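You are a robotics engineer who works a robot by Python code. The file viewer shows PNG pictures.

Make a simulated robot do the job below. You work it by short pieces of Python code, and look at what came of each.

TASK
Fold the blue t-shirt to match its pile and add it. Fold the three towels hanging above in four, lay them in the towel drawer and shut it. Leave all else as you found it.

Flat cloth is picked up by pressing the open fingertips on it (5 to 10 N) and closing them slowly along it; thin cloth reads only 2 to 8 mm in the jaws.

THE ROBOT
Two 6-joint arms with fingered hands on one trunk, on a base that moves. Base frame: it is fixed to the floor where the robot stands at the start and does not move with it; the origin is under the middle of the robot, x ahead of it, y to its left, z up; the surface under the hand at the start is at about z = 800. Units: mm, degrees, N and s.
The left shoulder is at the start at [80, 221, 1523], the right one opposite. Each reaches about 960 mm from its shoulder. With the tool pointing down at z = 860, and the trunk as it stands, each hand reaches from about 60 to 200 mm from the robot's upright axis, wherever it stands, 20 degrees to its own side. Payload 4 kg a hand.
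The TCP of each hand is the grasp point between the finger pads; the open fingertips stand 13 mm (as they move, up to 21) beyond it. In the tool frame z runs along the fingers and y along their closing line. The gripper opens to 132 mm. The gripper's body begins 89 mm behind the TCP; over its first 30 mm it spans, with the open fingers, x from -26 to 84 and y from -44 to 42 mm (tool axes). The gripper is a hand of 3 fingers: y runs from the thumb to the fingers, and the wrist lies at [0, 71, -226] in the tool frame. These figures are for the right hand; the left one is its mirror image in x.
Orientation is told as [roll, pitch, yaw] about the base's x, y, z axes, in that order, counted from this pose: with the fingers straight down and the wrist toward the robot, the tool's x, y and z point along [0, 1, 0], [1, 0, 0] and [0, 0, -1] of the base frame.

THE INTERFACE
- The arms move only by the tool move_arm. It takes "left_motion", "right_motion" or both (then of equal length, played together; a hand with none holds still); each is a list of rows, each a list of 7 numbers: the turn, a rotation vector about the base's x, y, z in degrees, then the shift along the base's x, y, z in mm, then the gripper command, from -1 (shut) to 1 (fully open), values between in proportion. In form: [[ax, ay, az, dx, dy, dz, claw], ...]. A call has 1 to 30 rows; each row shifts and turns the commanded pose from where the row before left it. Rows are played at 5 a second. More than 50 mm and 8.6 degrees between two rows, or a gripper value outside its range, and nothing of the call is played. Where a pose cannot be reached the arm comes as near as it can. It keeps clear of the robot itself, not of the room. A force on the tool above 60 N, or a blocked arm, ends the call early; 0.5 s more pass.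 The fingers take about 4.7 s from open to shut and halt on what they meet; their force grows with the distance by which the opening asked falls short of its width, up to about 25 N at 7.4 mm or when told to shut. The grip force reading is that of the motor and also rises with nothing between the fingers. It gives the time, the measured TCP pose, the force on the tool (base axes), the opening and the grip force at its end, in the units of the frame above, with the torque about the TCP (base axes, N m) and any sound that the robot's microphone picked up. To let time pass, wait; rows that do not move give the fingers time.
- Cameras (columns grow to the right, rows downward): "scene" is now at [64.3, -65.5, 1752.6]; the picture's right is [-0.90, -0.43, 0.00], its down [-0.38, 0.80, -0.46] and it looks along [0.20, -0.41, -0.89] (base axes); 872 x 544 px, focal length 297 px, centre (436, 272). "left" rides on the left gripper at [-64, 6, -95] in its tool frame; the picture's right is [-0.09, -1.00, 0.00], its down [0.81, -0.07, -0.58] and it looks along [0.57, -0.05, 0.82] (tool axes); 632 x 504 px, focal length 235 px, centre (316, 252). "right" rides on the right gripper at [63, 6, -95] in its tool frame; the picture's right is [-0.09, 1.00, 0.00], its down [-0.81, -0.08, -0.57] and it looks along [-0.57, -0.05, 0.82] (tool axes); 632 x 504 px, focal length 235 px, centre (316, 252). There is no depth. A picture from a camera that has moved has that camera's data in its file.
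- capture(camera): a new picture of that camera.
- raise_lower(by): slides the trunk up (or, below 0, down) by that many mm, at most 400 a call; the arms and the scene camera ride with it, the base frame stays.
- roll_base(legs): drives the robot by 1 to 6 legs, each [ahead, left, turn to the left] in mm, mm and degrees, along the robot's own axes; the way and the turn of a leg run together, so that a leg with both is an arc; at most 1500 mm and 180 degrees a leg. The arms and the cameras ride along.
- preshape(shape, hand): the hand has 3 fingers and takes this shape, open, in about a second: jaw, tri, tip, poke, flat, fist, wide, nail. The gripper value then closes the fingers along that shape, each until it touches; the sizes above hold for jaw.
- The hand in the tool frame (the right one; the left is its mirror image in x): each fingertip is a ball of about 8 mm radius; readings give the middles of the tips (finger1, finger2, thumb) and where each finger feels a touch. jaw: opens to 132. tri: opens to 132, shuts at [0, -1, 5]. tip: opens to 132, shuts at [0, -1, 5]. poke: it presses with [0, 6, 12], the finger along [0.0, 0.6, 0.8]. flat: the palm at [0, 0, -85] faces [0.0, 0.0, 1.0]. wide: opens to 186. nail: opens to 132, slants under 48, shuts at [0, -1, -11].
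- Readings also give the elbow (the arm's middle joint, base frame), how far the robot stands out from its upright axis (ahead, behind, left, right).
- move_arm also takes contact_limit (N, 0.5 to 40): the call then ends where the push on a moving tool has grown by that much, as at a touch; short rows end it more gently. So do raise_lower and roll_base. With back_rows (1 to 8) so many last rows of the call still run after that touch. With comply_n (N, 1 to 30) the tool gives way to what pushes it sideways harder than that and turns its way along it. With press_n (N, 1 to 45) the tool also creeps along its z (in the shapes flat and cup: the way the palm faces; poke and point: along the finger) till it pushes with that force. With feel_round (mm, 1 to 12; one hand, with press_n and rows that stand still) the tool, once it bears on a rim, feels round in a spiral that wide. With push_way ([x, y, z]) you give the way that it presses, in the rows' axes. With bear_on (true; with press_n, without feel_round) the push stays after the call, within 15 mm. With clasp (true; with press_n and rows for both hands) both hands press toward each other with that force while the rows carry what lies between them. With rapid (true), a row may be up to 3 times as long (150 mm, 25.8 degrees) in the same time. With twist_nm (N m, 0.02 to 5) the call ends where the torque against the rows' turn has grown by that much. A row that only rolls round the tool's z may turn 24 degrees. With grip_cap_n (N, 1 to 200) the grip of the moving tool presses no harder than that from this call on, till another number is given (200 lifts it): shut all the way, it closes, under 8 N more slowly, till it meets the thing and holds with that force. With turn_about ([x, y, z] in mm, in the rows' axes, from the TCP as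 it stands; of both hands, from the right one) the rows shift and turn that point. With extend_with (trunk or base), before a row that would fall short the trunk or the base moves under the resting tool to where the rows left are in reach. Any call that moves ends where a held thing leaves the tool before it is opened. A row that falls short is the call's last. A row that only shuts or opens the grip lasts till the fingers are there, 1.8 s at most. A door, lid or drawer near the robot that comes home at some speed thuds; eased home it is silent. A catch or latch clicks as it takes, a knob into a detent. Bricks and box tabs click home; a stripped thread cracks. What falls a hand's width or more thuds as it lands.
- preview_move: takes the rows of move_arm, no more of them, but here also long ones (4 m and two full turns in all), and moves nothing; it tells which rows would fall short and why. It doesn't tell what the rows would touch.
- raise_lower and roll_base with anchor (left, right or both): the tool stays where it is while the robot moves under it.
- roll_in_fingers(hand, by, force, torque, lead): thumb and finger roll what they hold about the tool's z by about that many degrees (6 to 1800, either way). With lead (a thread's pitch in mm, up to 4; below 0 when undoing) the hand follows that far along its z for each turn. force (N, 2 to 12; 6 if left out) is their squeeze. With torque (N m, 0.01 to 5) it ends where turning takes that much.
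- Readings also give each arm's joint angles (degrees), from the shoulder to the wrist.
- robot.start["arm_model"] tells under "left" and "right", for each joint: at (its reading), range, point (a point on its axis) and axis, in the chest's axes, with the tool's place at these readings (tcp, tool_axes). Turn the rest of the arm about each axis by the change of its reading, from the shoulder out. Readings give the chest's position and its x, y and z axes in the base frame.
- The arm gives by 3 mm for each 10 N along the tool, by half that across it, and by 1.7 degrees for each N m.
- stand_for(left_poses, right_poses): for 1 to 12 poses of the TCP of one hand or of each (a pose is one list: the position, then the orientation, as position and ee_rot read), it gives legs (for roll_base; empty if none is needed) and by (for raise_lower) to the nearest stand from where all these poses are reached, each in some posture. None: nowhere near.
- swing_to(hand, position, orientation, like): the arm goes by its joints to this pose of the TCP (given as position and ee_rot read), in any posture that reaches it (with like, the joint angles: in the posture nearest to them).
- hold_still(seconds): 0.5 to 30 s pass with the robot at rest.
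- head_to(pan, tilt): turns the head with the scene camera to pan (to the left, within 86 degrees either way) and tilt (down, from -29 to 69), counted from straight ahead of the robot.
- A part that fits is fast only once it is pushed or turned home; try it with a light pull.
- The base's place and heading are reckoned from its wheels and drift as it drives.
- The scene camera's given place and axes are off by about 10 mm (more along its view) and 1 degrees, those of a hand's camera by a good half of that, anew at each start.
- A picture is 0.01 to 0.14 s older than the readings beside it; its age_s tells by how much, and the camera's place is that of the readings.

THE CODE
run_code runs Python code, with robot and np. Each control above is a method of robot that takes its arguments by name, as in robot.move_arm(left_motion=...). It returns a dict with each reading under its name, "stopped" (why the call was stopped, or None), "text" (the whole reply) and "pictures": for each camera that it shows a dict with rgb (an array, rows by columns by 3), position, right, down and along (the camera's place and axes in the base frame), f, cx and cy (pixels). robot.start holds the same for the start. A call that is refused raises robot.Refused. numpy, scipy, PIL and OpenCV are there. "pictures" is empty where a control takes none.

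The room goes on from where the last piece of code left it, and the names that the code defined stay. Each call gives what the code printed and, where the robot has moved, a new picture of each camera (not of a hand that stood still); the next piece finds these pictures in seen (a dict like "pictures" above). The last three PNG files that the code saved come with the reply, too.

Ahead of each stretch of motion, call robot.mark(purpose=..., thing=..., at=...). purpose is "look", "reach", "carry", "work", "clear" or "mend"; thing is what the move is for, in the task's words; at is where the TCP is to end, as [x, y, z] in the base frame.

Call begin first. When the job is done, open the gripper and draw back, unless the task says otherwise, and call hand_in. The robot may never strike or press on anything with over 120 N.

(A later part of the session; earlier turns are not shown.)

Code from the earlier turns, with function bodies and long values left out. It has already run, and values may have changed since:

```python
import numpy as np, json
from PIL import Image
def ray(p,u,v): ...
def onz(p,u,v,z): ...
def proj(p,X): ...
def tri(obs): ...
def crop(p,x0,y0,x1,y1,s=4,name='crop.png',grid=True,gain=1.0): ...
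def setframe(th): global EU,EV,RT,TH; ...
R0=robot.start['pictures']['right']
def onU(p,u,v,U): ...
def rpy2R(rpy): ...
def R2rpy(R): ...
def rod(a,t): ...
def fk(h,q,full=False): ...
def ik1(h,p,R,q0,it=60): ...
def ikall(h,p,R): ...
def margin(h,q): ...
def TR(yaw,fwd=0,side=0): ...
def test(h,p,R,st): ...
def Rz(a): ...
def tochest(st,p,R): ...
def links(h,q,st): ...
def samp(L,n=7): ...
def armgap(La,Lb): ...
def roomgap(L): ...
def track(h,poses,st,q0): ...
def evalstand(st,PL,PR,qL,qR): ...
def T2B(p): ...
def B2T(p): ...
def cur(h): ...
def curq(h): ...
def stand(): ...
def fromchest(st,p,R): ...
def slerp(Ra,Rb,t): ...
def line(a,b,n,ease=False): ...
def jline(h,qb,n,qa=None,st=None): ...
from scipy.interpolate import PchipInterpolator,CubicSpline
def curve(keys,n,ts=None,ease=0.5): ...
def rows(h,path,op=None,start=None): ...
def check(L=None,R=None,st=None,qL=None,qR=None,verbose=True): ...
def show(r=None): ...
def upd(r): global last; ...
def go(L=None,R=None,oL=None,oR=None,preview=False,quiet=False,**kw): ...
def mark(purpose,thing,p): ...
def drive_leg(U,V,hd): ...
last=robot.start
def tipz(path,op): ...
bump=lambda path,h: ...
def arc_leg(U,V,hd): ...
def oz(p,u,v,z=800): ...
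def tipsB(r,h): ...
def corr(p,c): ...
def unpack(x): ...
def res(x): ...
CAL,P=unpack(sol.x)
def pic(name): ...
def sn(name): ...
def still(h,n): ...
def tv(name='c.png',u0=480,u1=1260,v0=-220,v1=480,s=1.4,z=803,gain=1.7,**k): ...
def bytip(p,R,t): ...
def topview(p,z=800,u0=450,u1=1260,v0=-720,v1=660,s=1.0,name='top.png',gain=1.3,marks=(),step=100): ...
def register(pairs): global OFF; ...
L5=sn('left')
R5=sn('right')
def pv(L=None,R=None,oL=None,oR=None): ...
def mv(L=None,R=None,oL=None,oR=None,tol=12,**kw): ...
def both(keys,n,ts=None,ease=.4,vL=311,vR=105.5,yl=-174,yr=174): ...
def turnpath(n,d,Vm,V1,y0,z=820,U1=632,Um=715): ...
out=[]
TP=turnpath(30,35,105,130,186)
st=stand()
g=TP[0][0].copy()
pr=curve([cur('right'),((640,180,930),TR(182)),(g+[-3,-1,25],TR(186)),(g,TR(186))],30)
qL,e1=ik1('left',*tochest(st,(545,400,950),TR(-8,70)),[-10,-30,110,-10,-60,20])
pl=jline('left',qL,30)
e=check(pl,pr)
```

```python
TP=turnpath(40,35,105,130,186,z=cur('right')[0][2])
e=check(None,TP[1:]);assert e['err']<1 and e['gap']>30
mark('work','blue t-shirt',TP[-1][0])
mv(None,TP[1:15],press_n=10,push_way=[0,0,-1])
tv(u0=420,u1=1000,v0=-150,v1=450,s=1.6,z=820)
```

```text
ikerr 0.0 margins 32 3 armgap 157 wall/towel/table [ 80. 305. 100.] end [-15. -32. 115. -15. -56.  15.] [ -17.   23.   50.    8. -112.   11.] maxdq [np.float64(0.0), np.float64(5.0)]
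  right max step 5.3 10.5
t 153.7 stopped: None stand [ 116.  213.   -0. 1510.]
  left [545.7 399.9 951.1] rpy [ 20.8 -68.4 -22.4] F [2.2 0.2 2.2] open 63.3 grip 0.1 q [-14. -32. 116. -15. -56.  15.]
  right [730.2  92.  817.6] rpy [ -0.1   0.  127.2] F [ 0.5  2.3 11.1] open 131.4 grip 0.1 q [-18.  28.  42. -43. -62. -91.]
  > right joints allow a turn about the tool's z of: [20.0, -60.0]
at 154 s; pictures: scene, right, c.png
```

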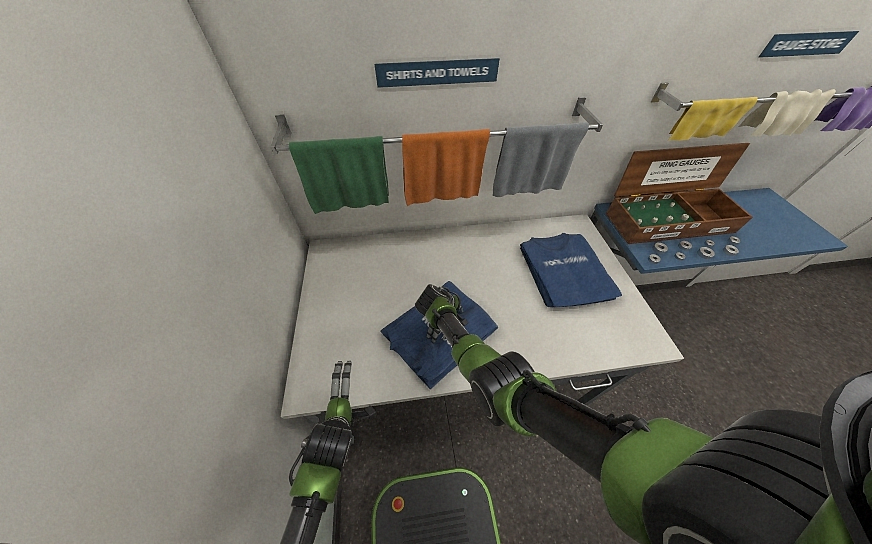

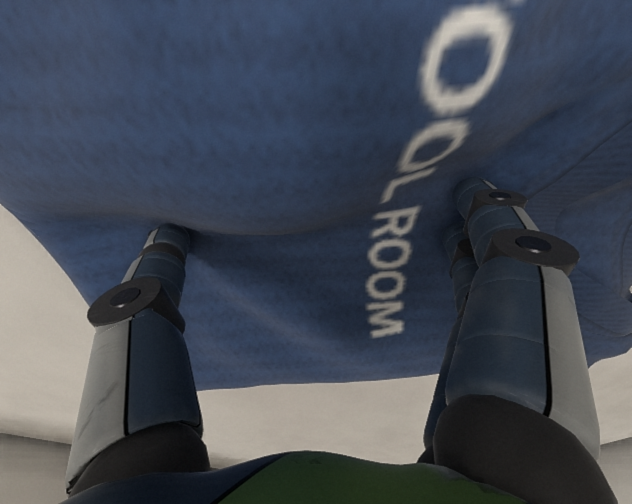

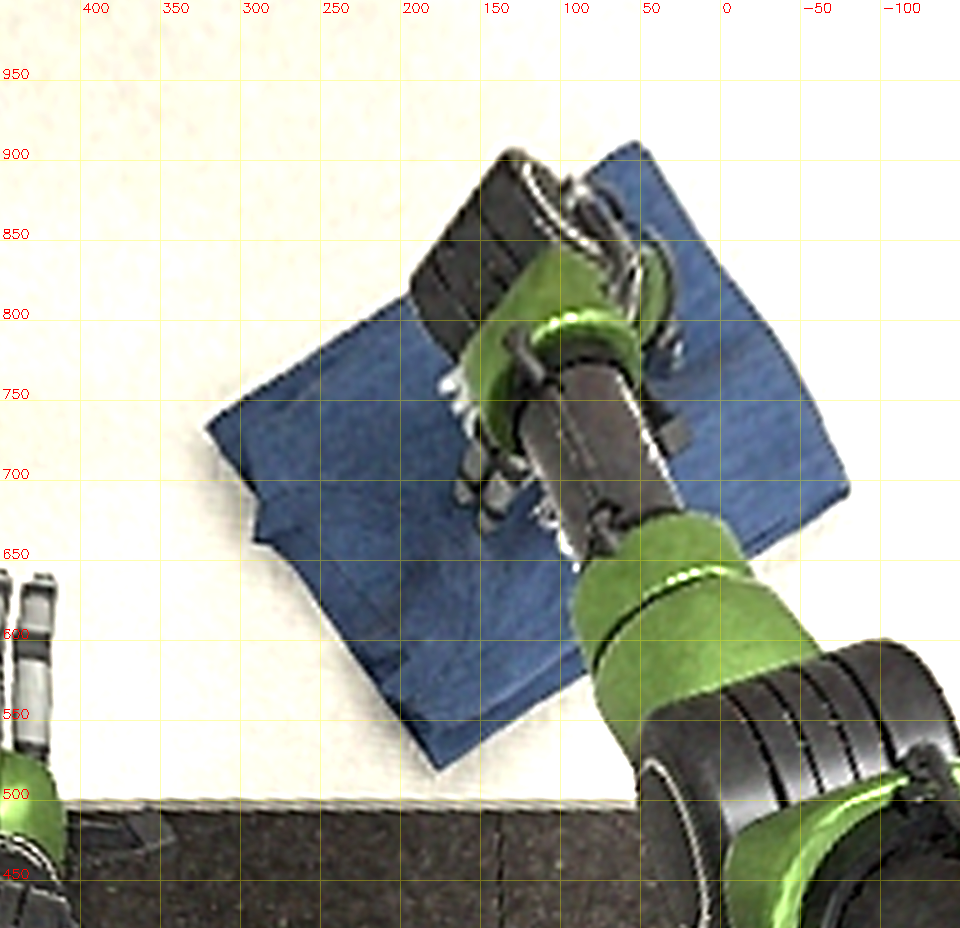

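```python
mv(None,TP[15:],press_n=10,push_way=[0,0,-1])
tv(u0=420,u1=1000,v0=-150,v1=450,s=1.6,z=820)
```

```text
t 164.7 stopped: None stand [ 116.  212.   -0. 1510.]
  left [545.9 399.4 951.2] rpy [ 20.9 -68.4 -22.5] F [1.9 0.7 2. ] open 63.3 grip 0.0 q [-14. -32. 116. -15. -56.  15.]
  right [598.3 128.6 817.2] rpy [ 0.4 -0.2  6. ] F [ 2.9 -1.7 10.6] open 131.1 grip 0.1 q [ -17.   22.   51.    8. -112.   11.]
  > right joints allow a turn about the tool's z of: [160.0, -180.0]
at 166 s; pictures: scene, right, c.png
```

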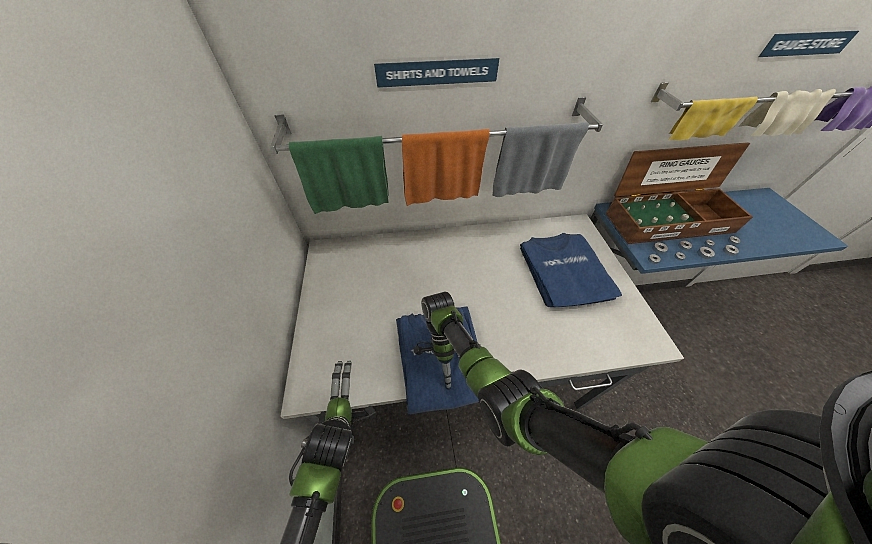

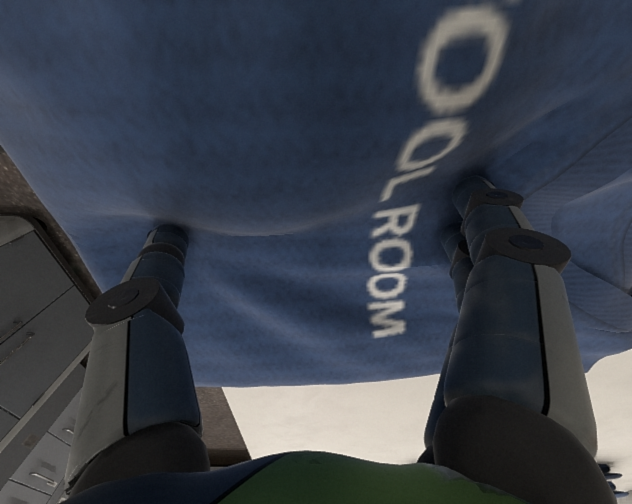

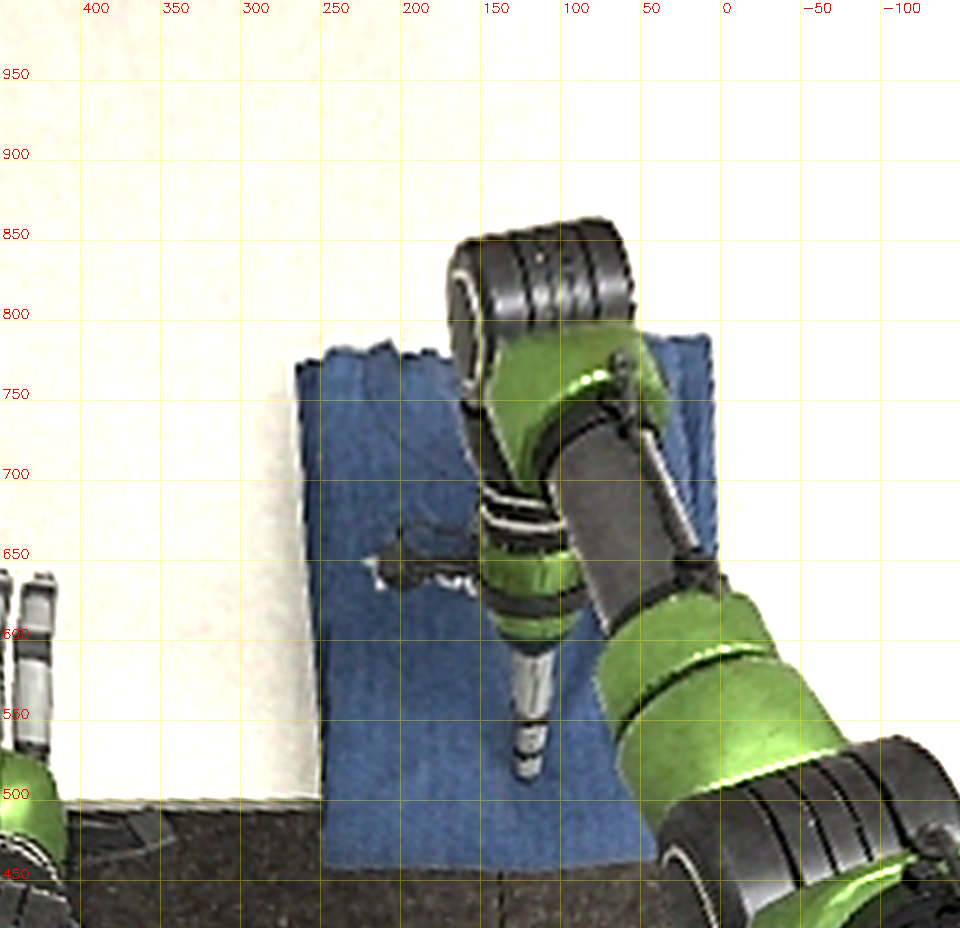

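```python
p0=cur('right')[0]
pr=curve([cur('right'),(p0+[0,0,22],TR(6,2)),(p0+[-12,-4,62],TR(6,18)),((540,112,915),TR(8,48)),((500,108,905),TR(10,74))],20,ts=[0,3,7,14,20],ease=.2)
pl=curve([cur('left'),((500,316,905),TR(-10,74))],20)
def TE(yaw,lean): return Rz(yaw)@TR(0,lean)
pr[-7:]=line(pr[-8],((500,108,905),TE(10,74)),7);pl=curve([cur('left'),((500,316,905),TE(-10,74))],20)
e=check(pl,pr);print(tipz(pr[:8],132),tipz(pr[8:],100))
assert e['err']<1 and e['gap']>20 and e['room'][0]>10
mark('reach','blue t-shirt',(492,20,813))
mv(pl,pr,oL=64,oR=[132]*4+list(np.linspace(127,64,16)))
upd(robot.roll_base(legs=[arc_leg(25,122,0)]));show()
tv(u0=420,u1=1000,v0=-150,v1=450,s=1.6,z=820)
```

```text
ikerr 7.2 margins 32 0 armgap 66 wall/towel/table [ 17. 356. 106.] end [-37. -33. 106. -22. -43.  39.] [-36. -33. 105. -21. -43.  38.] maxdq [np.float64(2.0), np.float64(8.0)]
  left max step 0.7 6.6
  right max step 4.7 12.1
808.7099146207402 839.8686348564925
Traceback (most recent call last):
  File "code55", line 8, in <module>
    assert e['err']<1 and e['gap']>20 and e['room'][0]>10
           ^^^^^^^^^^^^^^^^^^^^^^^^^^^^^^^^^^^^^^^^^^^^^^
AssertionError
at 166 s; pictures: none, as the robot has not moved
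```

```python
pr=curve([cur('right'),(p0+[-2,0,24],TR(6,7)),(p0+[-14,-4,64],TR(6,25)),((540,112,915),TE(8,52)),((500,108,905),TE(10,74))],20,ts=[0,3,7,14,20],ease=.2)
pl=curve([cur('left'),((505,322,905),TE(-9,74))],20)
e=check(pl,pr);print(tipz(pr[:8],132),tipz(pr[8:],100))
assert e['err']<1 and e['gap']>20 and e['room'][0]>10
mark('reach','blue t-shirt',(492,20,813))
mv(pl,pr,oL=64,oR=[132]*4+list(np.linspace(127,64,16)))
upd(robot.roll_base(legs=[arc_leg(25,122,0)]));show()
tv(u0=420,u1=1000,v0=-150,v1=450,s=1.6,z=820)
```

```text
ikerr 0.1 margins 32 1 armgap 71 wall/towel/table [ 23. 362. 106.] end [-35. -33. 105. -21. -43.  38.] [-36. -33. 105. -21. -43.  38.] maxdq [np.float64(1.0), np.float64(7.0)]
  left max step 0.7 6.2
  right max step 4.8 11.9
807.6525001564734 839.8686348564925
t 171.9 stopped: None stand [ 115.  211.   -0. 1510.]
  left [504.8 322.6 904.6] rpy [  0.7 -73.8  -9.3] F [ 1.9 -0.2  2.8] open 63.3 grip 0.1 q [-35. -33. 106. -22. -43.  38.]
  right [496.6 107.1 900.4] rpy [ -0.5 -73.2  10.3] F [ 3.2 -4.   4.4] open 63.9 grip 0.0 q [-38. -34. 105. -22. -44.  40.]
  > left joints allow a turn about the tool's z of: [190.0, -140.0]
  > right joints allow a turn about the tool's z of: [140.0, -190.0]
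t 174.0 stopped: None stand [  26.  125.   -0. 1510.]
  left [414.6 236.1 904.4] rpy [  0.6 -73.8  -9. ] F [1.7 0.3 2.9] open 63.3 grip 0.1 q [-35. -33. 106. -22. -44.  39.]
  right [407.5  21.5 900.5] rpy [ -0.6 -73.2  10.6] F [ 2.3 -4.   5. ] open 63.9 grip 0.0 q [-38. -33. 105. -22. -44.  40.]
at 174 s; pictures: scene, right, left, c.png
```

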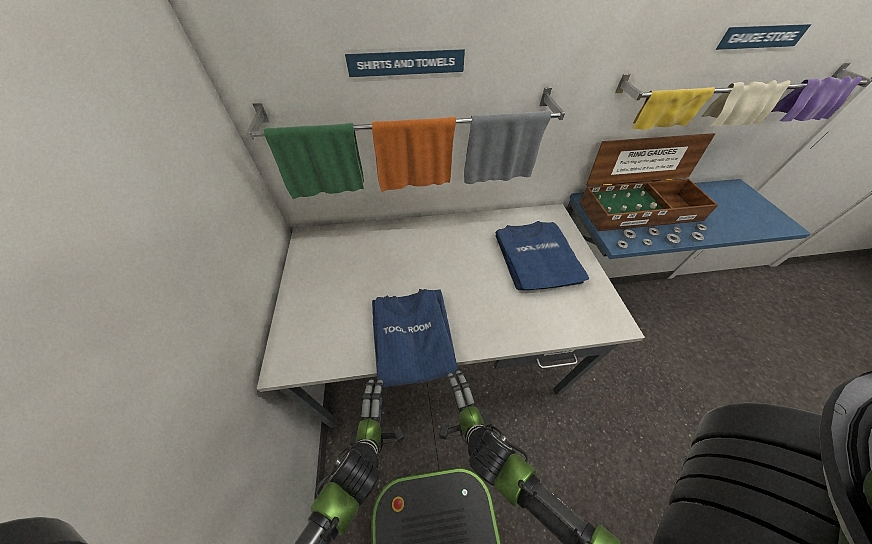

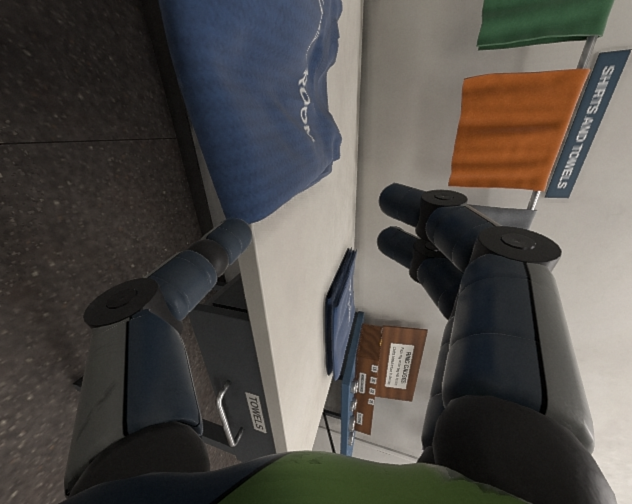

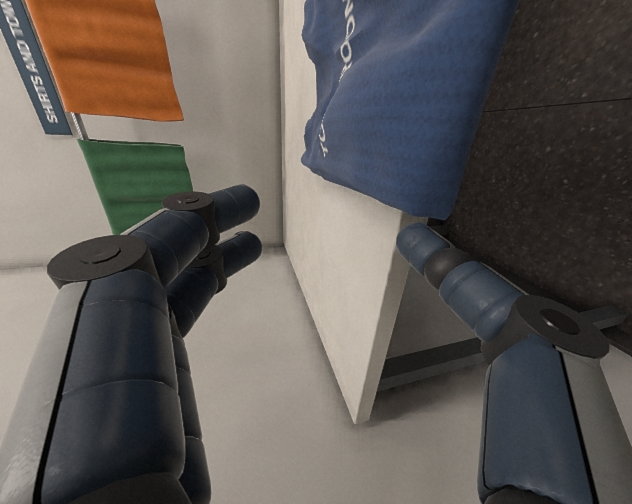

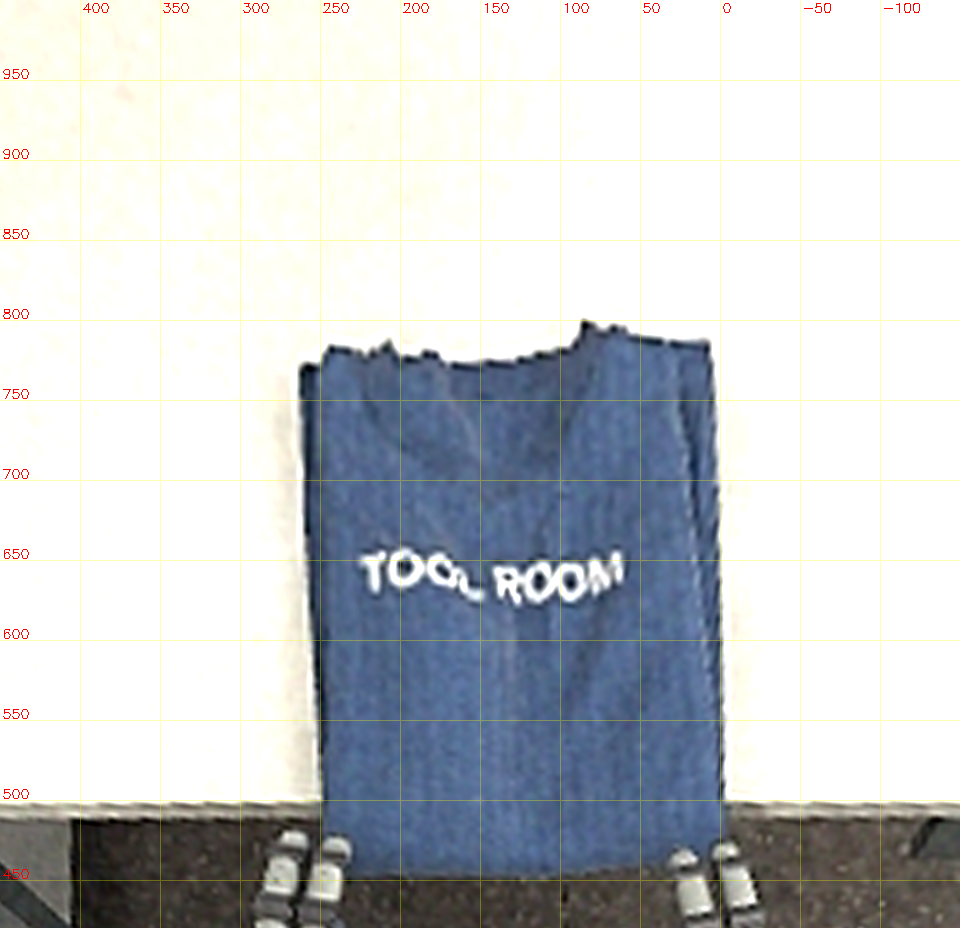

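```python
Sx=sn('scene');Lx=sn('left');Rx=sn('right')
print('corners',oz(Sx,257,389),oz(Sx,645,337),oz(Sx,563,203),oz(Sx,292,228))
print('edge L',oz(Lx,403,212),oz(Lx,356,423),'edge R',oz(Rx,253,225),oz(Rx,286,450))
for z in (790,800,810): print(z,'L fold',oz(Lx,447,218,z),oz(Lx,475,120,z),oz(Lx,516,0,z),'R fold',oz(Rx,225,215,z),oz(Rx,190,120,z),oz(Rx,160,0,z))
X,e=tri([(Lx,447,218),(Sx,377.5,382)]);print(B2T(X),e)
crop(Lx,280,0,560,300,3,'a.png',gain=1.9);crop(Rx,120,0,400,300,3,'b.png',gain=2.2)
Image.fromarray(np.hstack([np.array(Image.open('a.png')),np.array(Image.open('b.png'))])).save('a.png')
crop(Sx,350,275,490,415,6,'b.png',gain=1.6)
```

```text
corners [506.2 618.2 800. ] [ 509.5 -667.2  800. ] [1238.8 -673.8  800. ] [1231.2  629.2  800. ]
edge L [500.9 254.9 800. ] [496.3 594.5 800. ] edge R [507.2 -14.2 800. ] [ 502.  -434.7  800. ]
790 L fold [461.1 247.3 790. ] [464. 181. 790.] [462.2 124.5 790. ] R fold [480.    3.9 790. ] [463.5  79.6 790. ] [461.5 142.8 790. ]
800 L fold [451.9 243.7 800. ] [454.6 181.9 800. ] [452.9 129.1 800. ] R fold [467.9   7.9 800. ] [452.6  78.5 800. ] [450.7 137.3 800. ]
810 L fold [442.8 240.1 810. ] [445.3 182.7 810. ] [443.7 133.8 810. ] R fold [455.9  12.  810. ] [441.7  77.3 810. ] [439.9 131.8 810. ]
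[493.1 258.2 755.6] [1.624523466988474, 1.6245234669884796]
at 174 s; pictures: a.png, b.png
```

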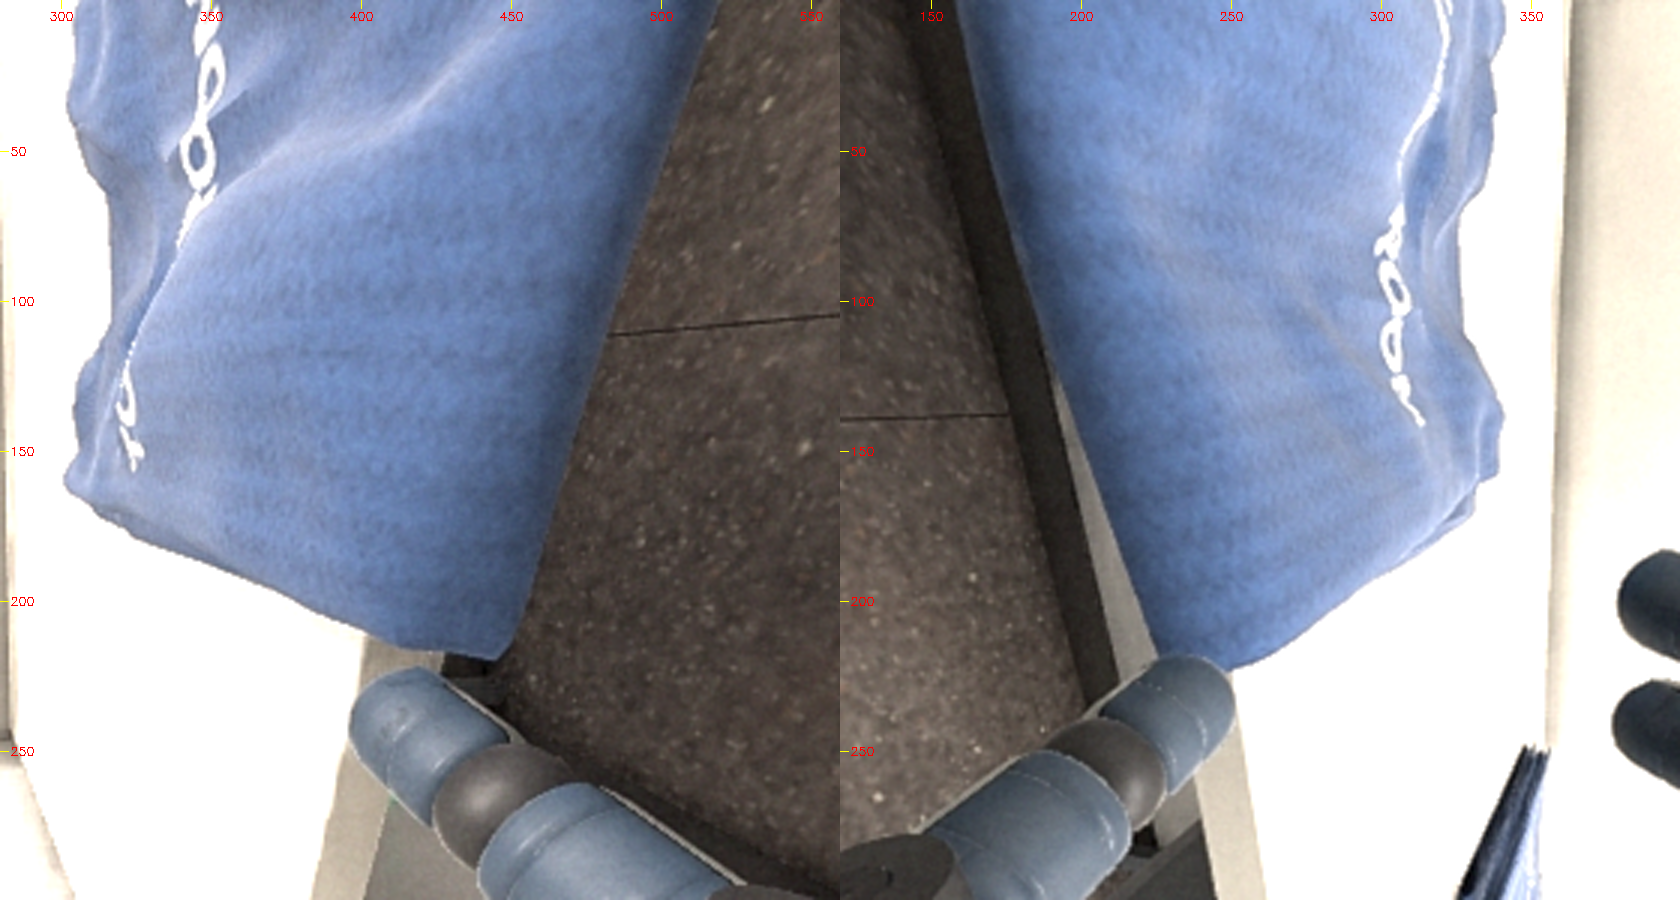

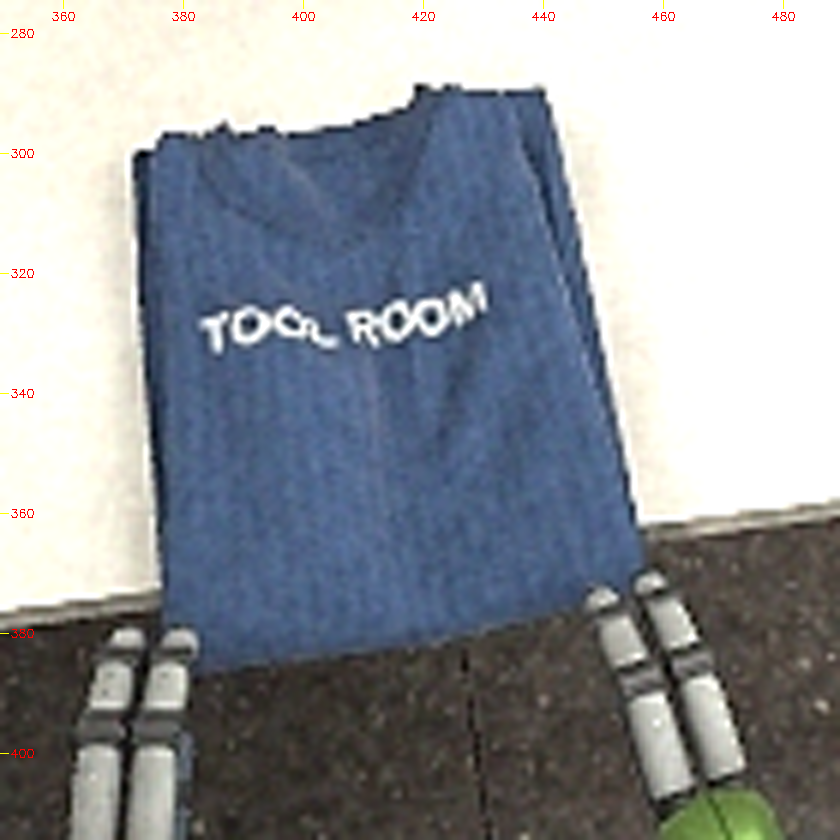

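```python
gL=np.array([488,222,802.]);gR=np.array([490,26,802.])
RL=TE(-10,78);RR=TE(10,78)
pl=curve([cur('left'),((420,234,830),RL),((440,230,798),RL),(gL,RL)],14)
pr=curve([cur('right'),((420,15,830),RR),((442,18,798),RR),(gR,RR)],14)
e=check(pl,pr);assert e['err']<1 and e['gap']>20 and e['room'][0]>10
mv(pl,pr,oL=68,oR=68)
```

```text
ikerr 0.2 margins 33 33 armgap 55 wall/towel/table [111. 605.  96.] end [-26. -15.  72. -27. -22.  38.] [-25. -15.  72. -26. -21.  36.] maxdq [np.float64(5.0), np.float64(5.0)]
  left max step 0.8 17.2
  right max step 0.9 16.9
t 177.3 stopped: None stand [  26.  124.   -0. 1510.]
  left [488.  222.1 801.6] rpy [  0.6 -78.1 -10.5] F [ 0.6 -0.1  3.1] open 66.9 grip 0.1 q [-26. -16.  72. -28. -22.  39.]
  right [489.7  25.7 801.8] rpy [ -0.2 -77.9  10.3] F [ 1.8 -4.9  4.4] open 67.2 grip 0.3 q [-26. -15.  72. -27. -22.  37.]
  > left joints allow a turn about the tool's z of: [110.0, -10.0]
  > right joints allow a turn about the tool's z of: [10.0, -110.0]
at 177 s; pictures: scene, right, left
```

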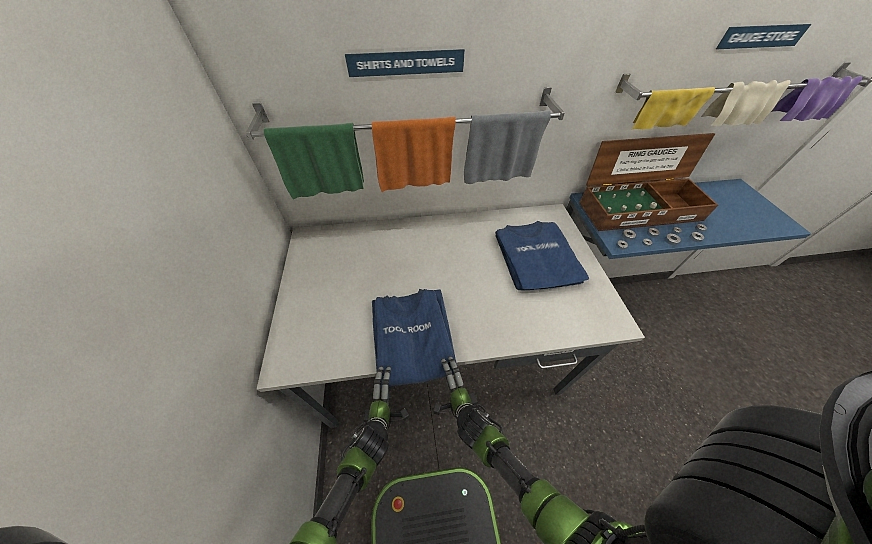

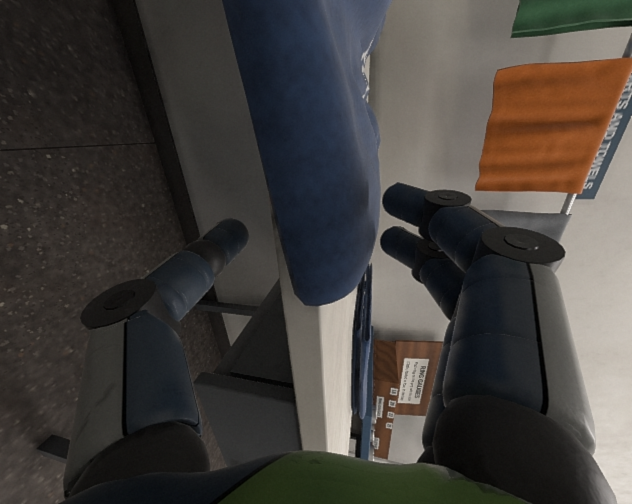

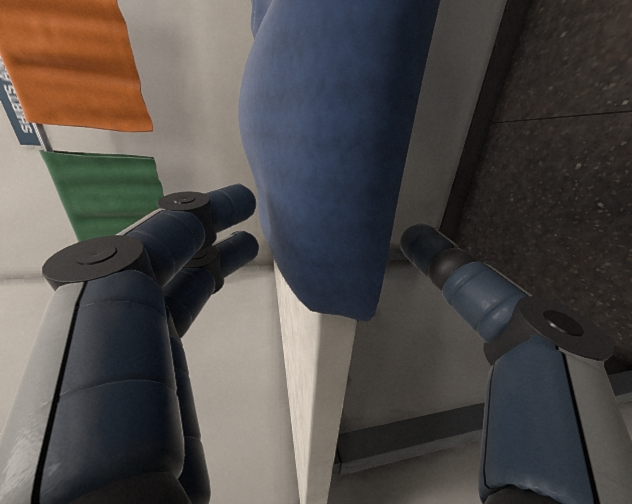

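```python
pl=line(cur('left'),(gL+[0,0,2],RL),12);pr=line(cur('right'),(gR+[0,0,2],RR),12)
o=list(np.linspace(60,0,11))+[0]
mv(pl,pr,oL=o,oR=o)
print(last['left_fingertips'],last['right_fingertips'])
```

```text
t 180.9 stopped: None stand [  25.  124.   -0. 1510.]
  left [487.9 221.5 804.5] rpy [  0.7 -78.2 -10.6] F [0.6 0.2 5.2] open 15.3 grip 25.4 q [-26. -16.  73. -28. -22.  39.]
  right [489.7  25.8 805. ] rpy [  0.1 -78.1   9.9] F [ 3.2 -4.4  6.9] open 14.1 grip 24.9 q [-26. -16.  73. -26. -22.  37.]
  > left joints allow a turn about the tool's z of: [120.0, -10.0]
  > right joints allow a turn about the tool's z of: [10.0, -110.0]
[[-12.4, 10.9, 2.9], [11.9, 12.8, 4.3], [0.6, -7.3, -0.2]] [[11.8, 14.8, 3.6], [-12.3, 13.0, 4.0], [0.2, -8.0, 0.1]]
at 181 s; pictures: scene, right, left
```

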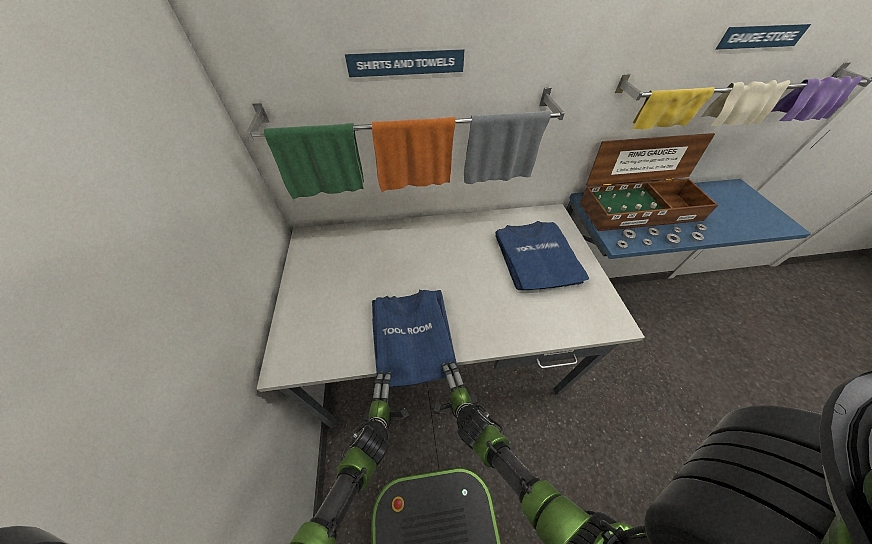

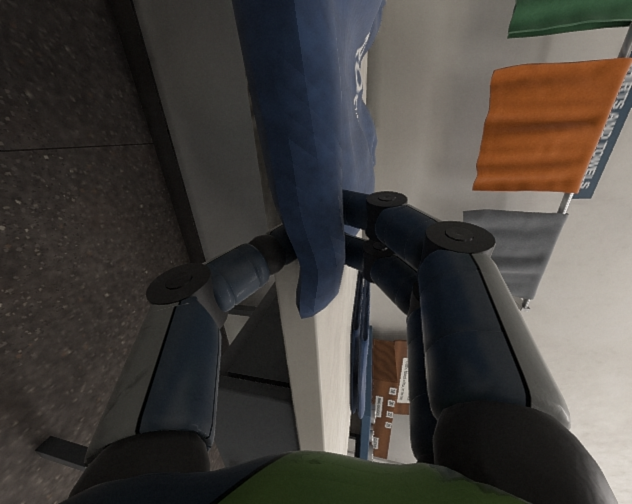

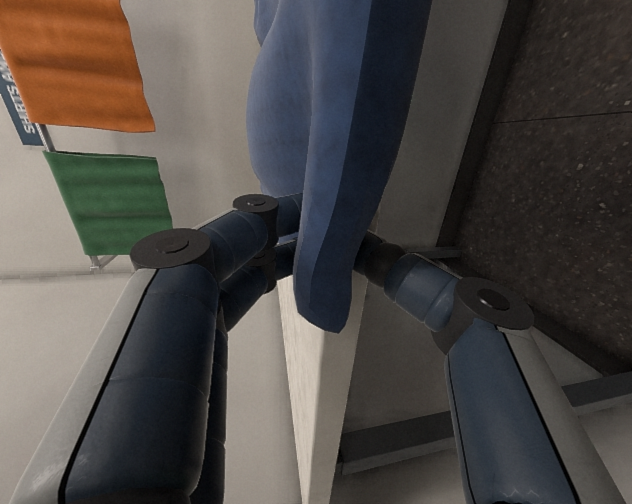

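```python
R0c=corr(R0,CAL['right'])
print('cabinets',[oz(R0c,*q,0).round() for q in [(35,215),(45,345),(0,130)]],[oz(R5,*q,0).round() for q in [(540,295),(632,240)]],oz(L5,600,257,0).round())
def both2(keys,n,ts=None,ease=.4,vc=None,half=97.8,rot=0):
    a=cur('left');b=cur('right');c0=(a[0]+b[0])/2
    kl=[a];kr=[b]
    for k in keys:
        u,z,ln=k[:3];v=k[3] if len(k)>3 else c0[1];ro=k[4] if len(k)>4 else rot
        off=Rz(ro)@np.array([0,half,0]);c=np.array([u,v,z],float)
        kl.append((c+off,TE(-10+ro,ln)));kr.append((c-off,TE(10+ro,ln)))
    return curve(kl,n,ts=ts,ease=ease),curve(kr,n,ts=ts,ease=ease)
pl,pr=both2([(490,830,77),(545,960,72),(660,1110,68),(700,1195,68)],26,ts=[0,3,11,20,26],ease=.3)
e=check(pl,pr);assert e['err']<1 and e['gap']>20 and e['room'][0]>10
mark('carry','blue t-shirt',(765,-422,865))
mv(pl,pr)
```

```text
cabinets [array([-604., -958.,    0.]), array([ -938., -2021.,     0.]), array([-586., -614.,   -0.])] [array([-594., -502.,    0.]), array([-604., -884.,    0.])] [ -605. -1009.     0.]
ikerr 0.2 margins 14 14 armgap 53 wall/towel/table [173. 338.  98.] end [ -12.   16.  113.   -1. -101.    2.] [ -12.   16.  113.   -1. -101.    2.] maxdq [np.float64(5.0), np.float64(5.0)]
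  left max step 0.7 25.8
  right max step 0.7 25.8
t 187.2 stopped: None stand [  29.  124.   -0. 1510.]
  left [ 700.2  221.5 1194.7] rpy [ -0.5 -67.9  -9.3] F [1.3 0.6 1.8] open 15.0 grip 24.7 q [ -12.   15.  115.   -1. -102.    2.]
  right [ 700.7   25.4 1194. ] rpy [  0.2 -68.2   9.8] F [ 3.  -3.6  3.7] open 12.9 grip 25.1 q [ -12.   15.  114.   -1. -101.    2.]
  > left joints allow a turn about the tool's z of: [170.0, -170.0]
  > right joints allow a turn about the tool's z of: [170.0, -170.0]
at 188 s; pictures: scene, right, left
```

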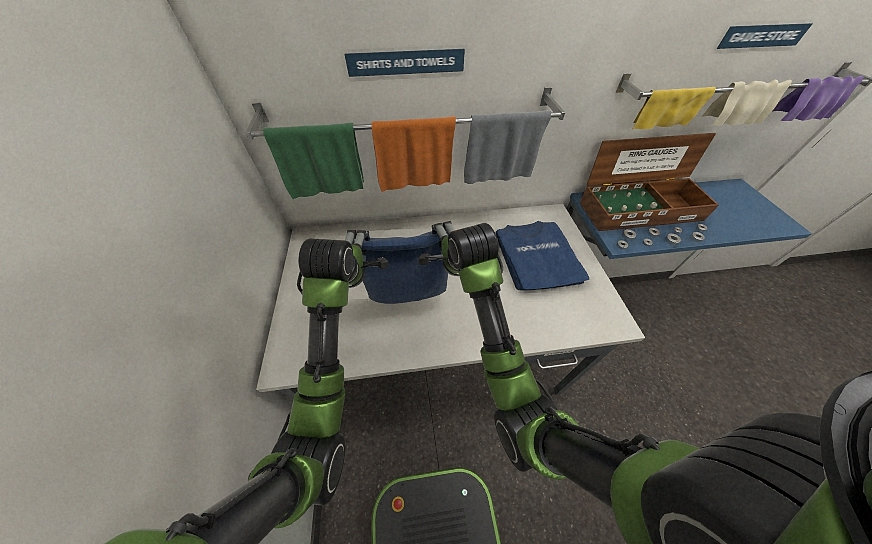

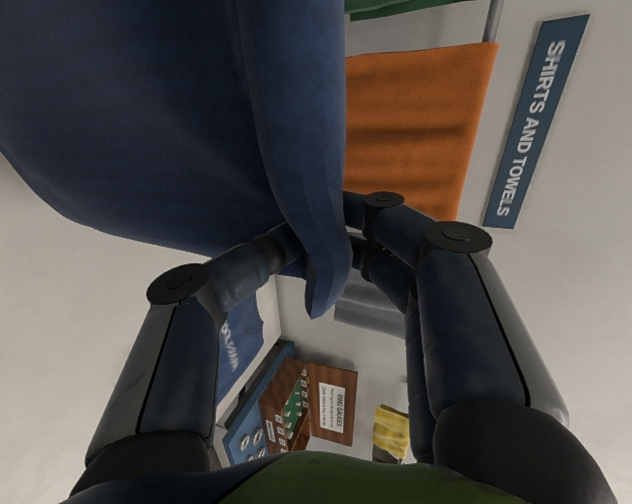

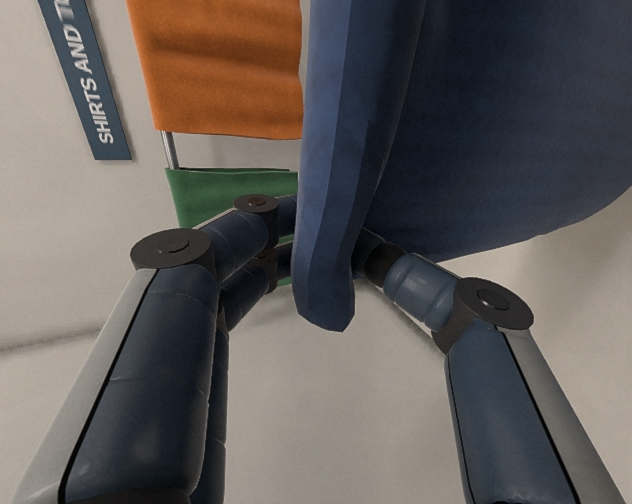

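```python
upd(robot.roll_base(legs=[arc_leg(215,-420,0)]));show()
```

```text
t 192.0 stopped: None stand [ 221. -423.    0. 1510.]
  left [ 890.9 -321.8 1194.9] rpy [ -0.4 -67.9  -9.2] F [1.6 0.8 2.1] open 15.0 grip 25.2 q [ -12.   15.  115.   -1. -102.    2.]
  right [ 892.  -518.  1194.3] rpy [  0.3 -68.2  10. ] F [ 2.2 -3.4  3.9] open 12.9 grip 24.6 q [ -12.   15.  115.   -1. -101.    2.]
at 192 s; pictures: scene, right, left
```

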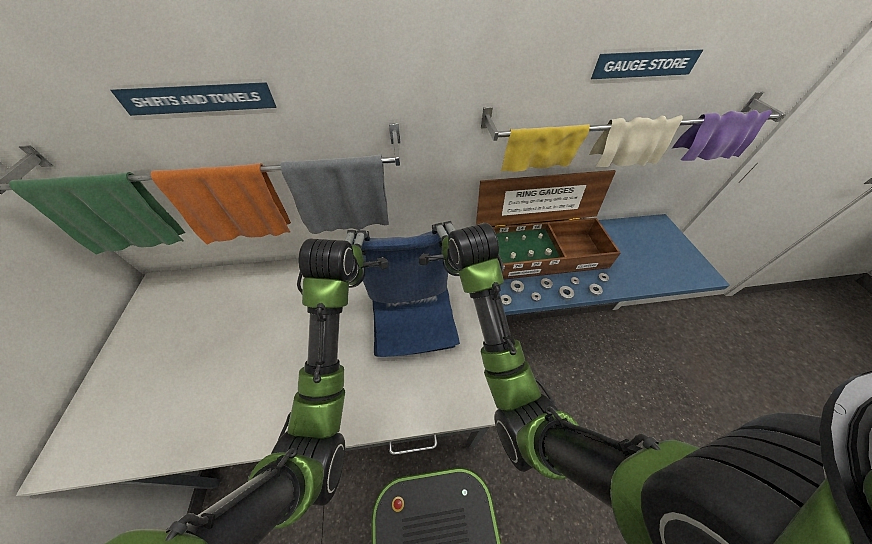

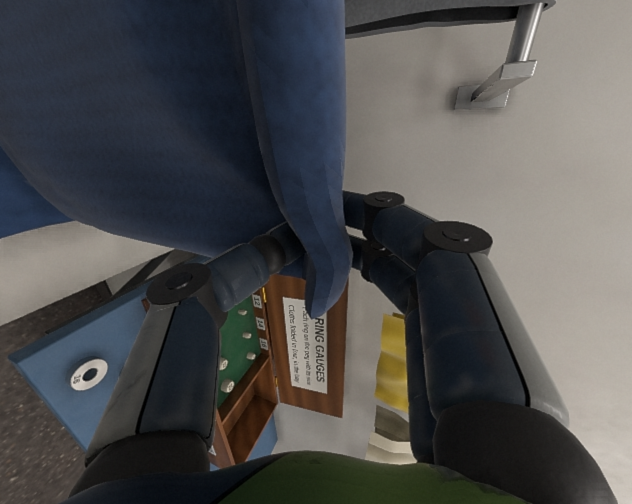

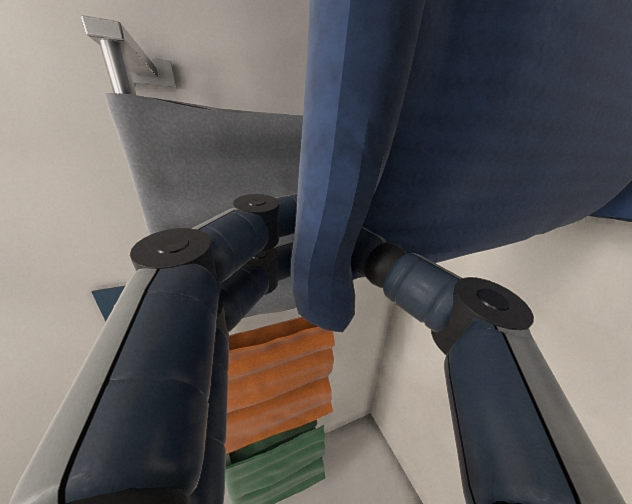

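```python
Sx=sn('scene');Lx=sn('left');Rx=sn('right')
print(oz(Sx,17,495),oz(Sx,144,273),'edge',oz(Sx,250,462),oz(Sx,490,426))
crop(Sx,350,225,480,370,7,'a.png',gain=1.8)
print('pile near corners',oz(Sx,377,357,835),oz(Sx,459.5,345.5,835),oz(Sx,373,352,805))
for o in ([(Sx,369,299),(Lx,595,214)],[(Sx,448,290),(Rx,68,217)],[(Sx,366,290),(Lx,595,214)]):
    X,e=tri(o);print(B2T(X).round(),np.round(e,1))
for U in (910,925,940,955): print(U,[onU(Sx,*q,U).round() for q in [(369,299),(410,302),(447,291)]])
print('rail end',B2T(tri([(Lx,103,27),(Rx,517,70),(Sx,398,161)])[0]),'grey corner',B2T(tri([(Lx,108,95),(Sx,381,156)])[0]))
```

```text
[503.5 613.4 800. ] [1226.4  633.7  800. ] edge [501.2  47.1 800. ] [ 503.5 -612.4  800. ]
pile near corners [ 737.2 -297.9  835. ] [ 741.9 -564.4  835. ] [ 769.2 -280.4  805. ]
[ 894. -299.  932.] [10.5 10.5]
[ 913. -546.  907.] [4.8 4.8]
[ 868. -310. 1019.] [14.6 14.6]
910 [array([  910., -3111.,  2015.]), array([  910., -3045.,  2020.]), array([  910., -3027.,  2017.])]
925 [array([  925., -3182.,  2022.]), array([  925., -3114.,  2027.]), array([  925., -3096.,  2024.])]
940 [array([  940., -3253.,  2029.]), array([  940., -3183.,  2035.]), array([  940., -3165.,  2031.])]
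955 [array([  955., -3324.,  2037.]), array([  955., -3253.,  2042.]), array([  955., -3234.,  2039.])]
rail end [1078.  -426.9 1300.5] grey corner [1089.4 -384.7 1312.1]
at 192 s; pictures: a.png
```

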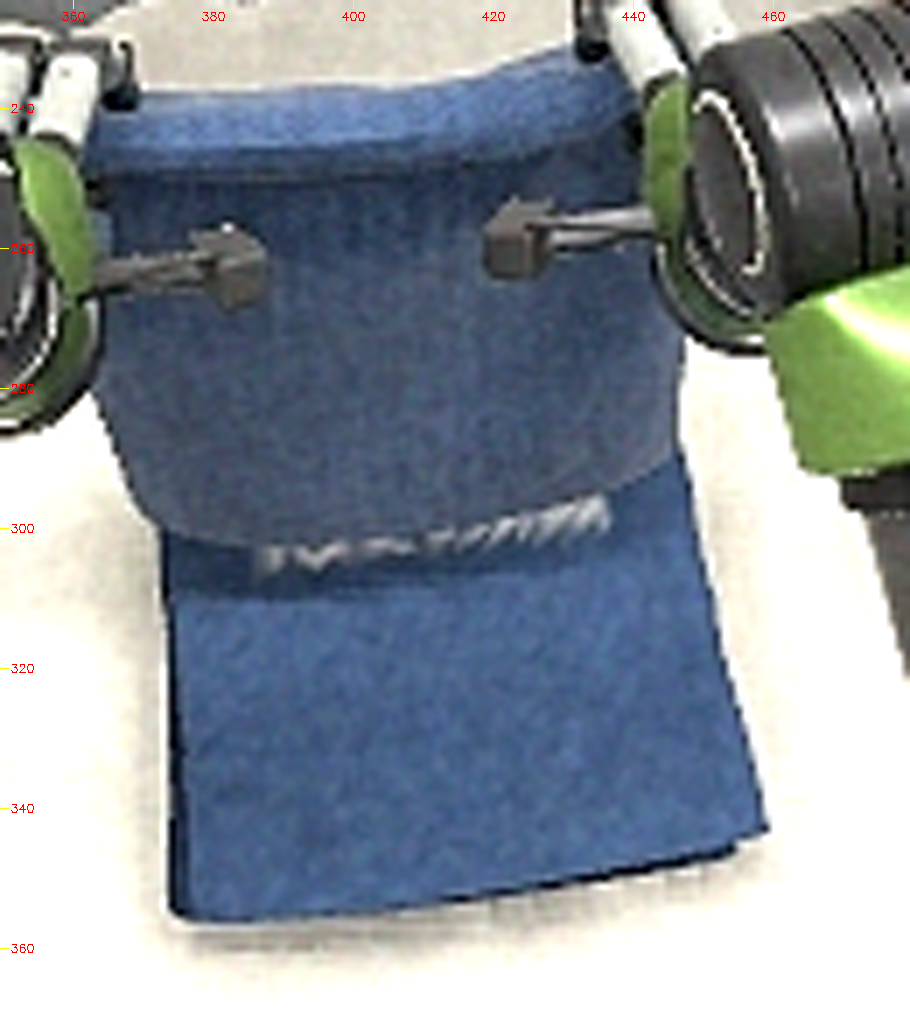

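```python
def onU(p,u,v,U):
    o,d=ray(p,u,v);o=B2T(o);d=RT.T@d; return o+d*(U-o[0])/d[0]
print([onU(Sx,*q,920).round() for q in [(369,299),(410,302),(447,291)]])
V=-427
pl,pr=both2([(980,1185,66,V+2),(1040,1168,63,V),(1040,1146,62,V)],14,ts=[0,5,10,14],ease=.4)
e=check(pl,pr);assert e['err']<1 and e['gap']>20
mv(pl,pr)
S=pic('scene');crop(S,340,180,490,370,5,'a.png',gain=1.8)
```

```text
[array([ 920., -282.,  896.]), array([ 920., -418.,  850.]), array([ 920., -549.,  894.])]
ikerr 0.1 margins 14 15 armgap 51 wall/towel/table [756.  -2. 306.] end [-10.  37.  74.   0. -88.  -0.] [ -9.  36.  74.   1. -89.  -1.] maxdq [np.float64(5.0), np.float64(5.0)]
  left max step 0.7 19.5
  right max step 0.7 19.5
t 196.3 stopped: None stand [ 222. -422.    0. 1510.]
  left [1039.6 -328.  1146.3] rpy [ -0.3 -62.2  -9.6] F [2.1 0.5 2.4] open 15.0 grip 25.4 q [-10.  36.  75.   0. -89.  -0.]
  right [1040.1 -523.3 1146. ] rpy [  0.3 -62.    9.6] F [ 2.2 -3.5  3.4] open 12.9 grip 24.7 q [ -9.  36.  76.   0. -89.  -1.]
  > left joints allow a turn about the tool's z of: [170.0, -170.0]
  > right joints allow a turn about the tool's z of: [170.0, -170.0]
at 197 s; pictures: scene, right, left, a.png
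```

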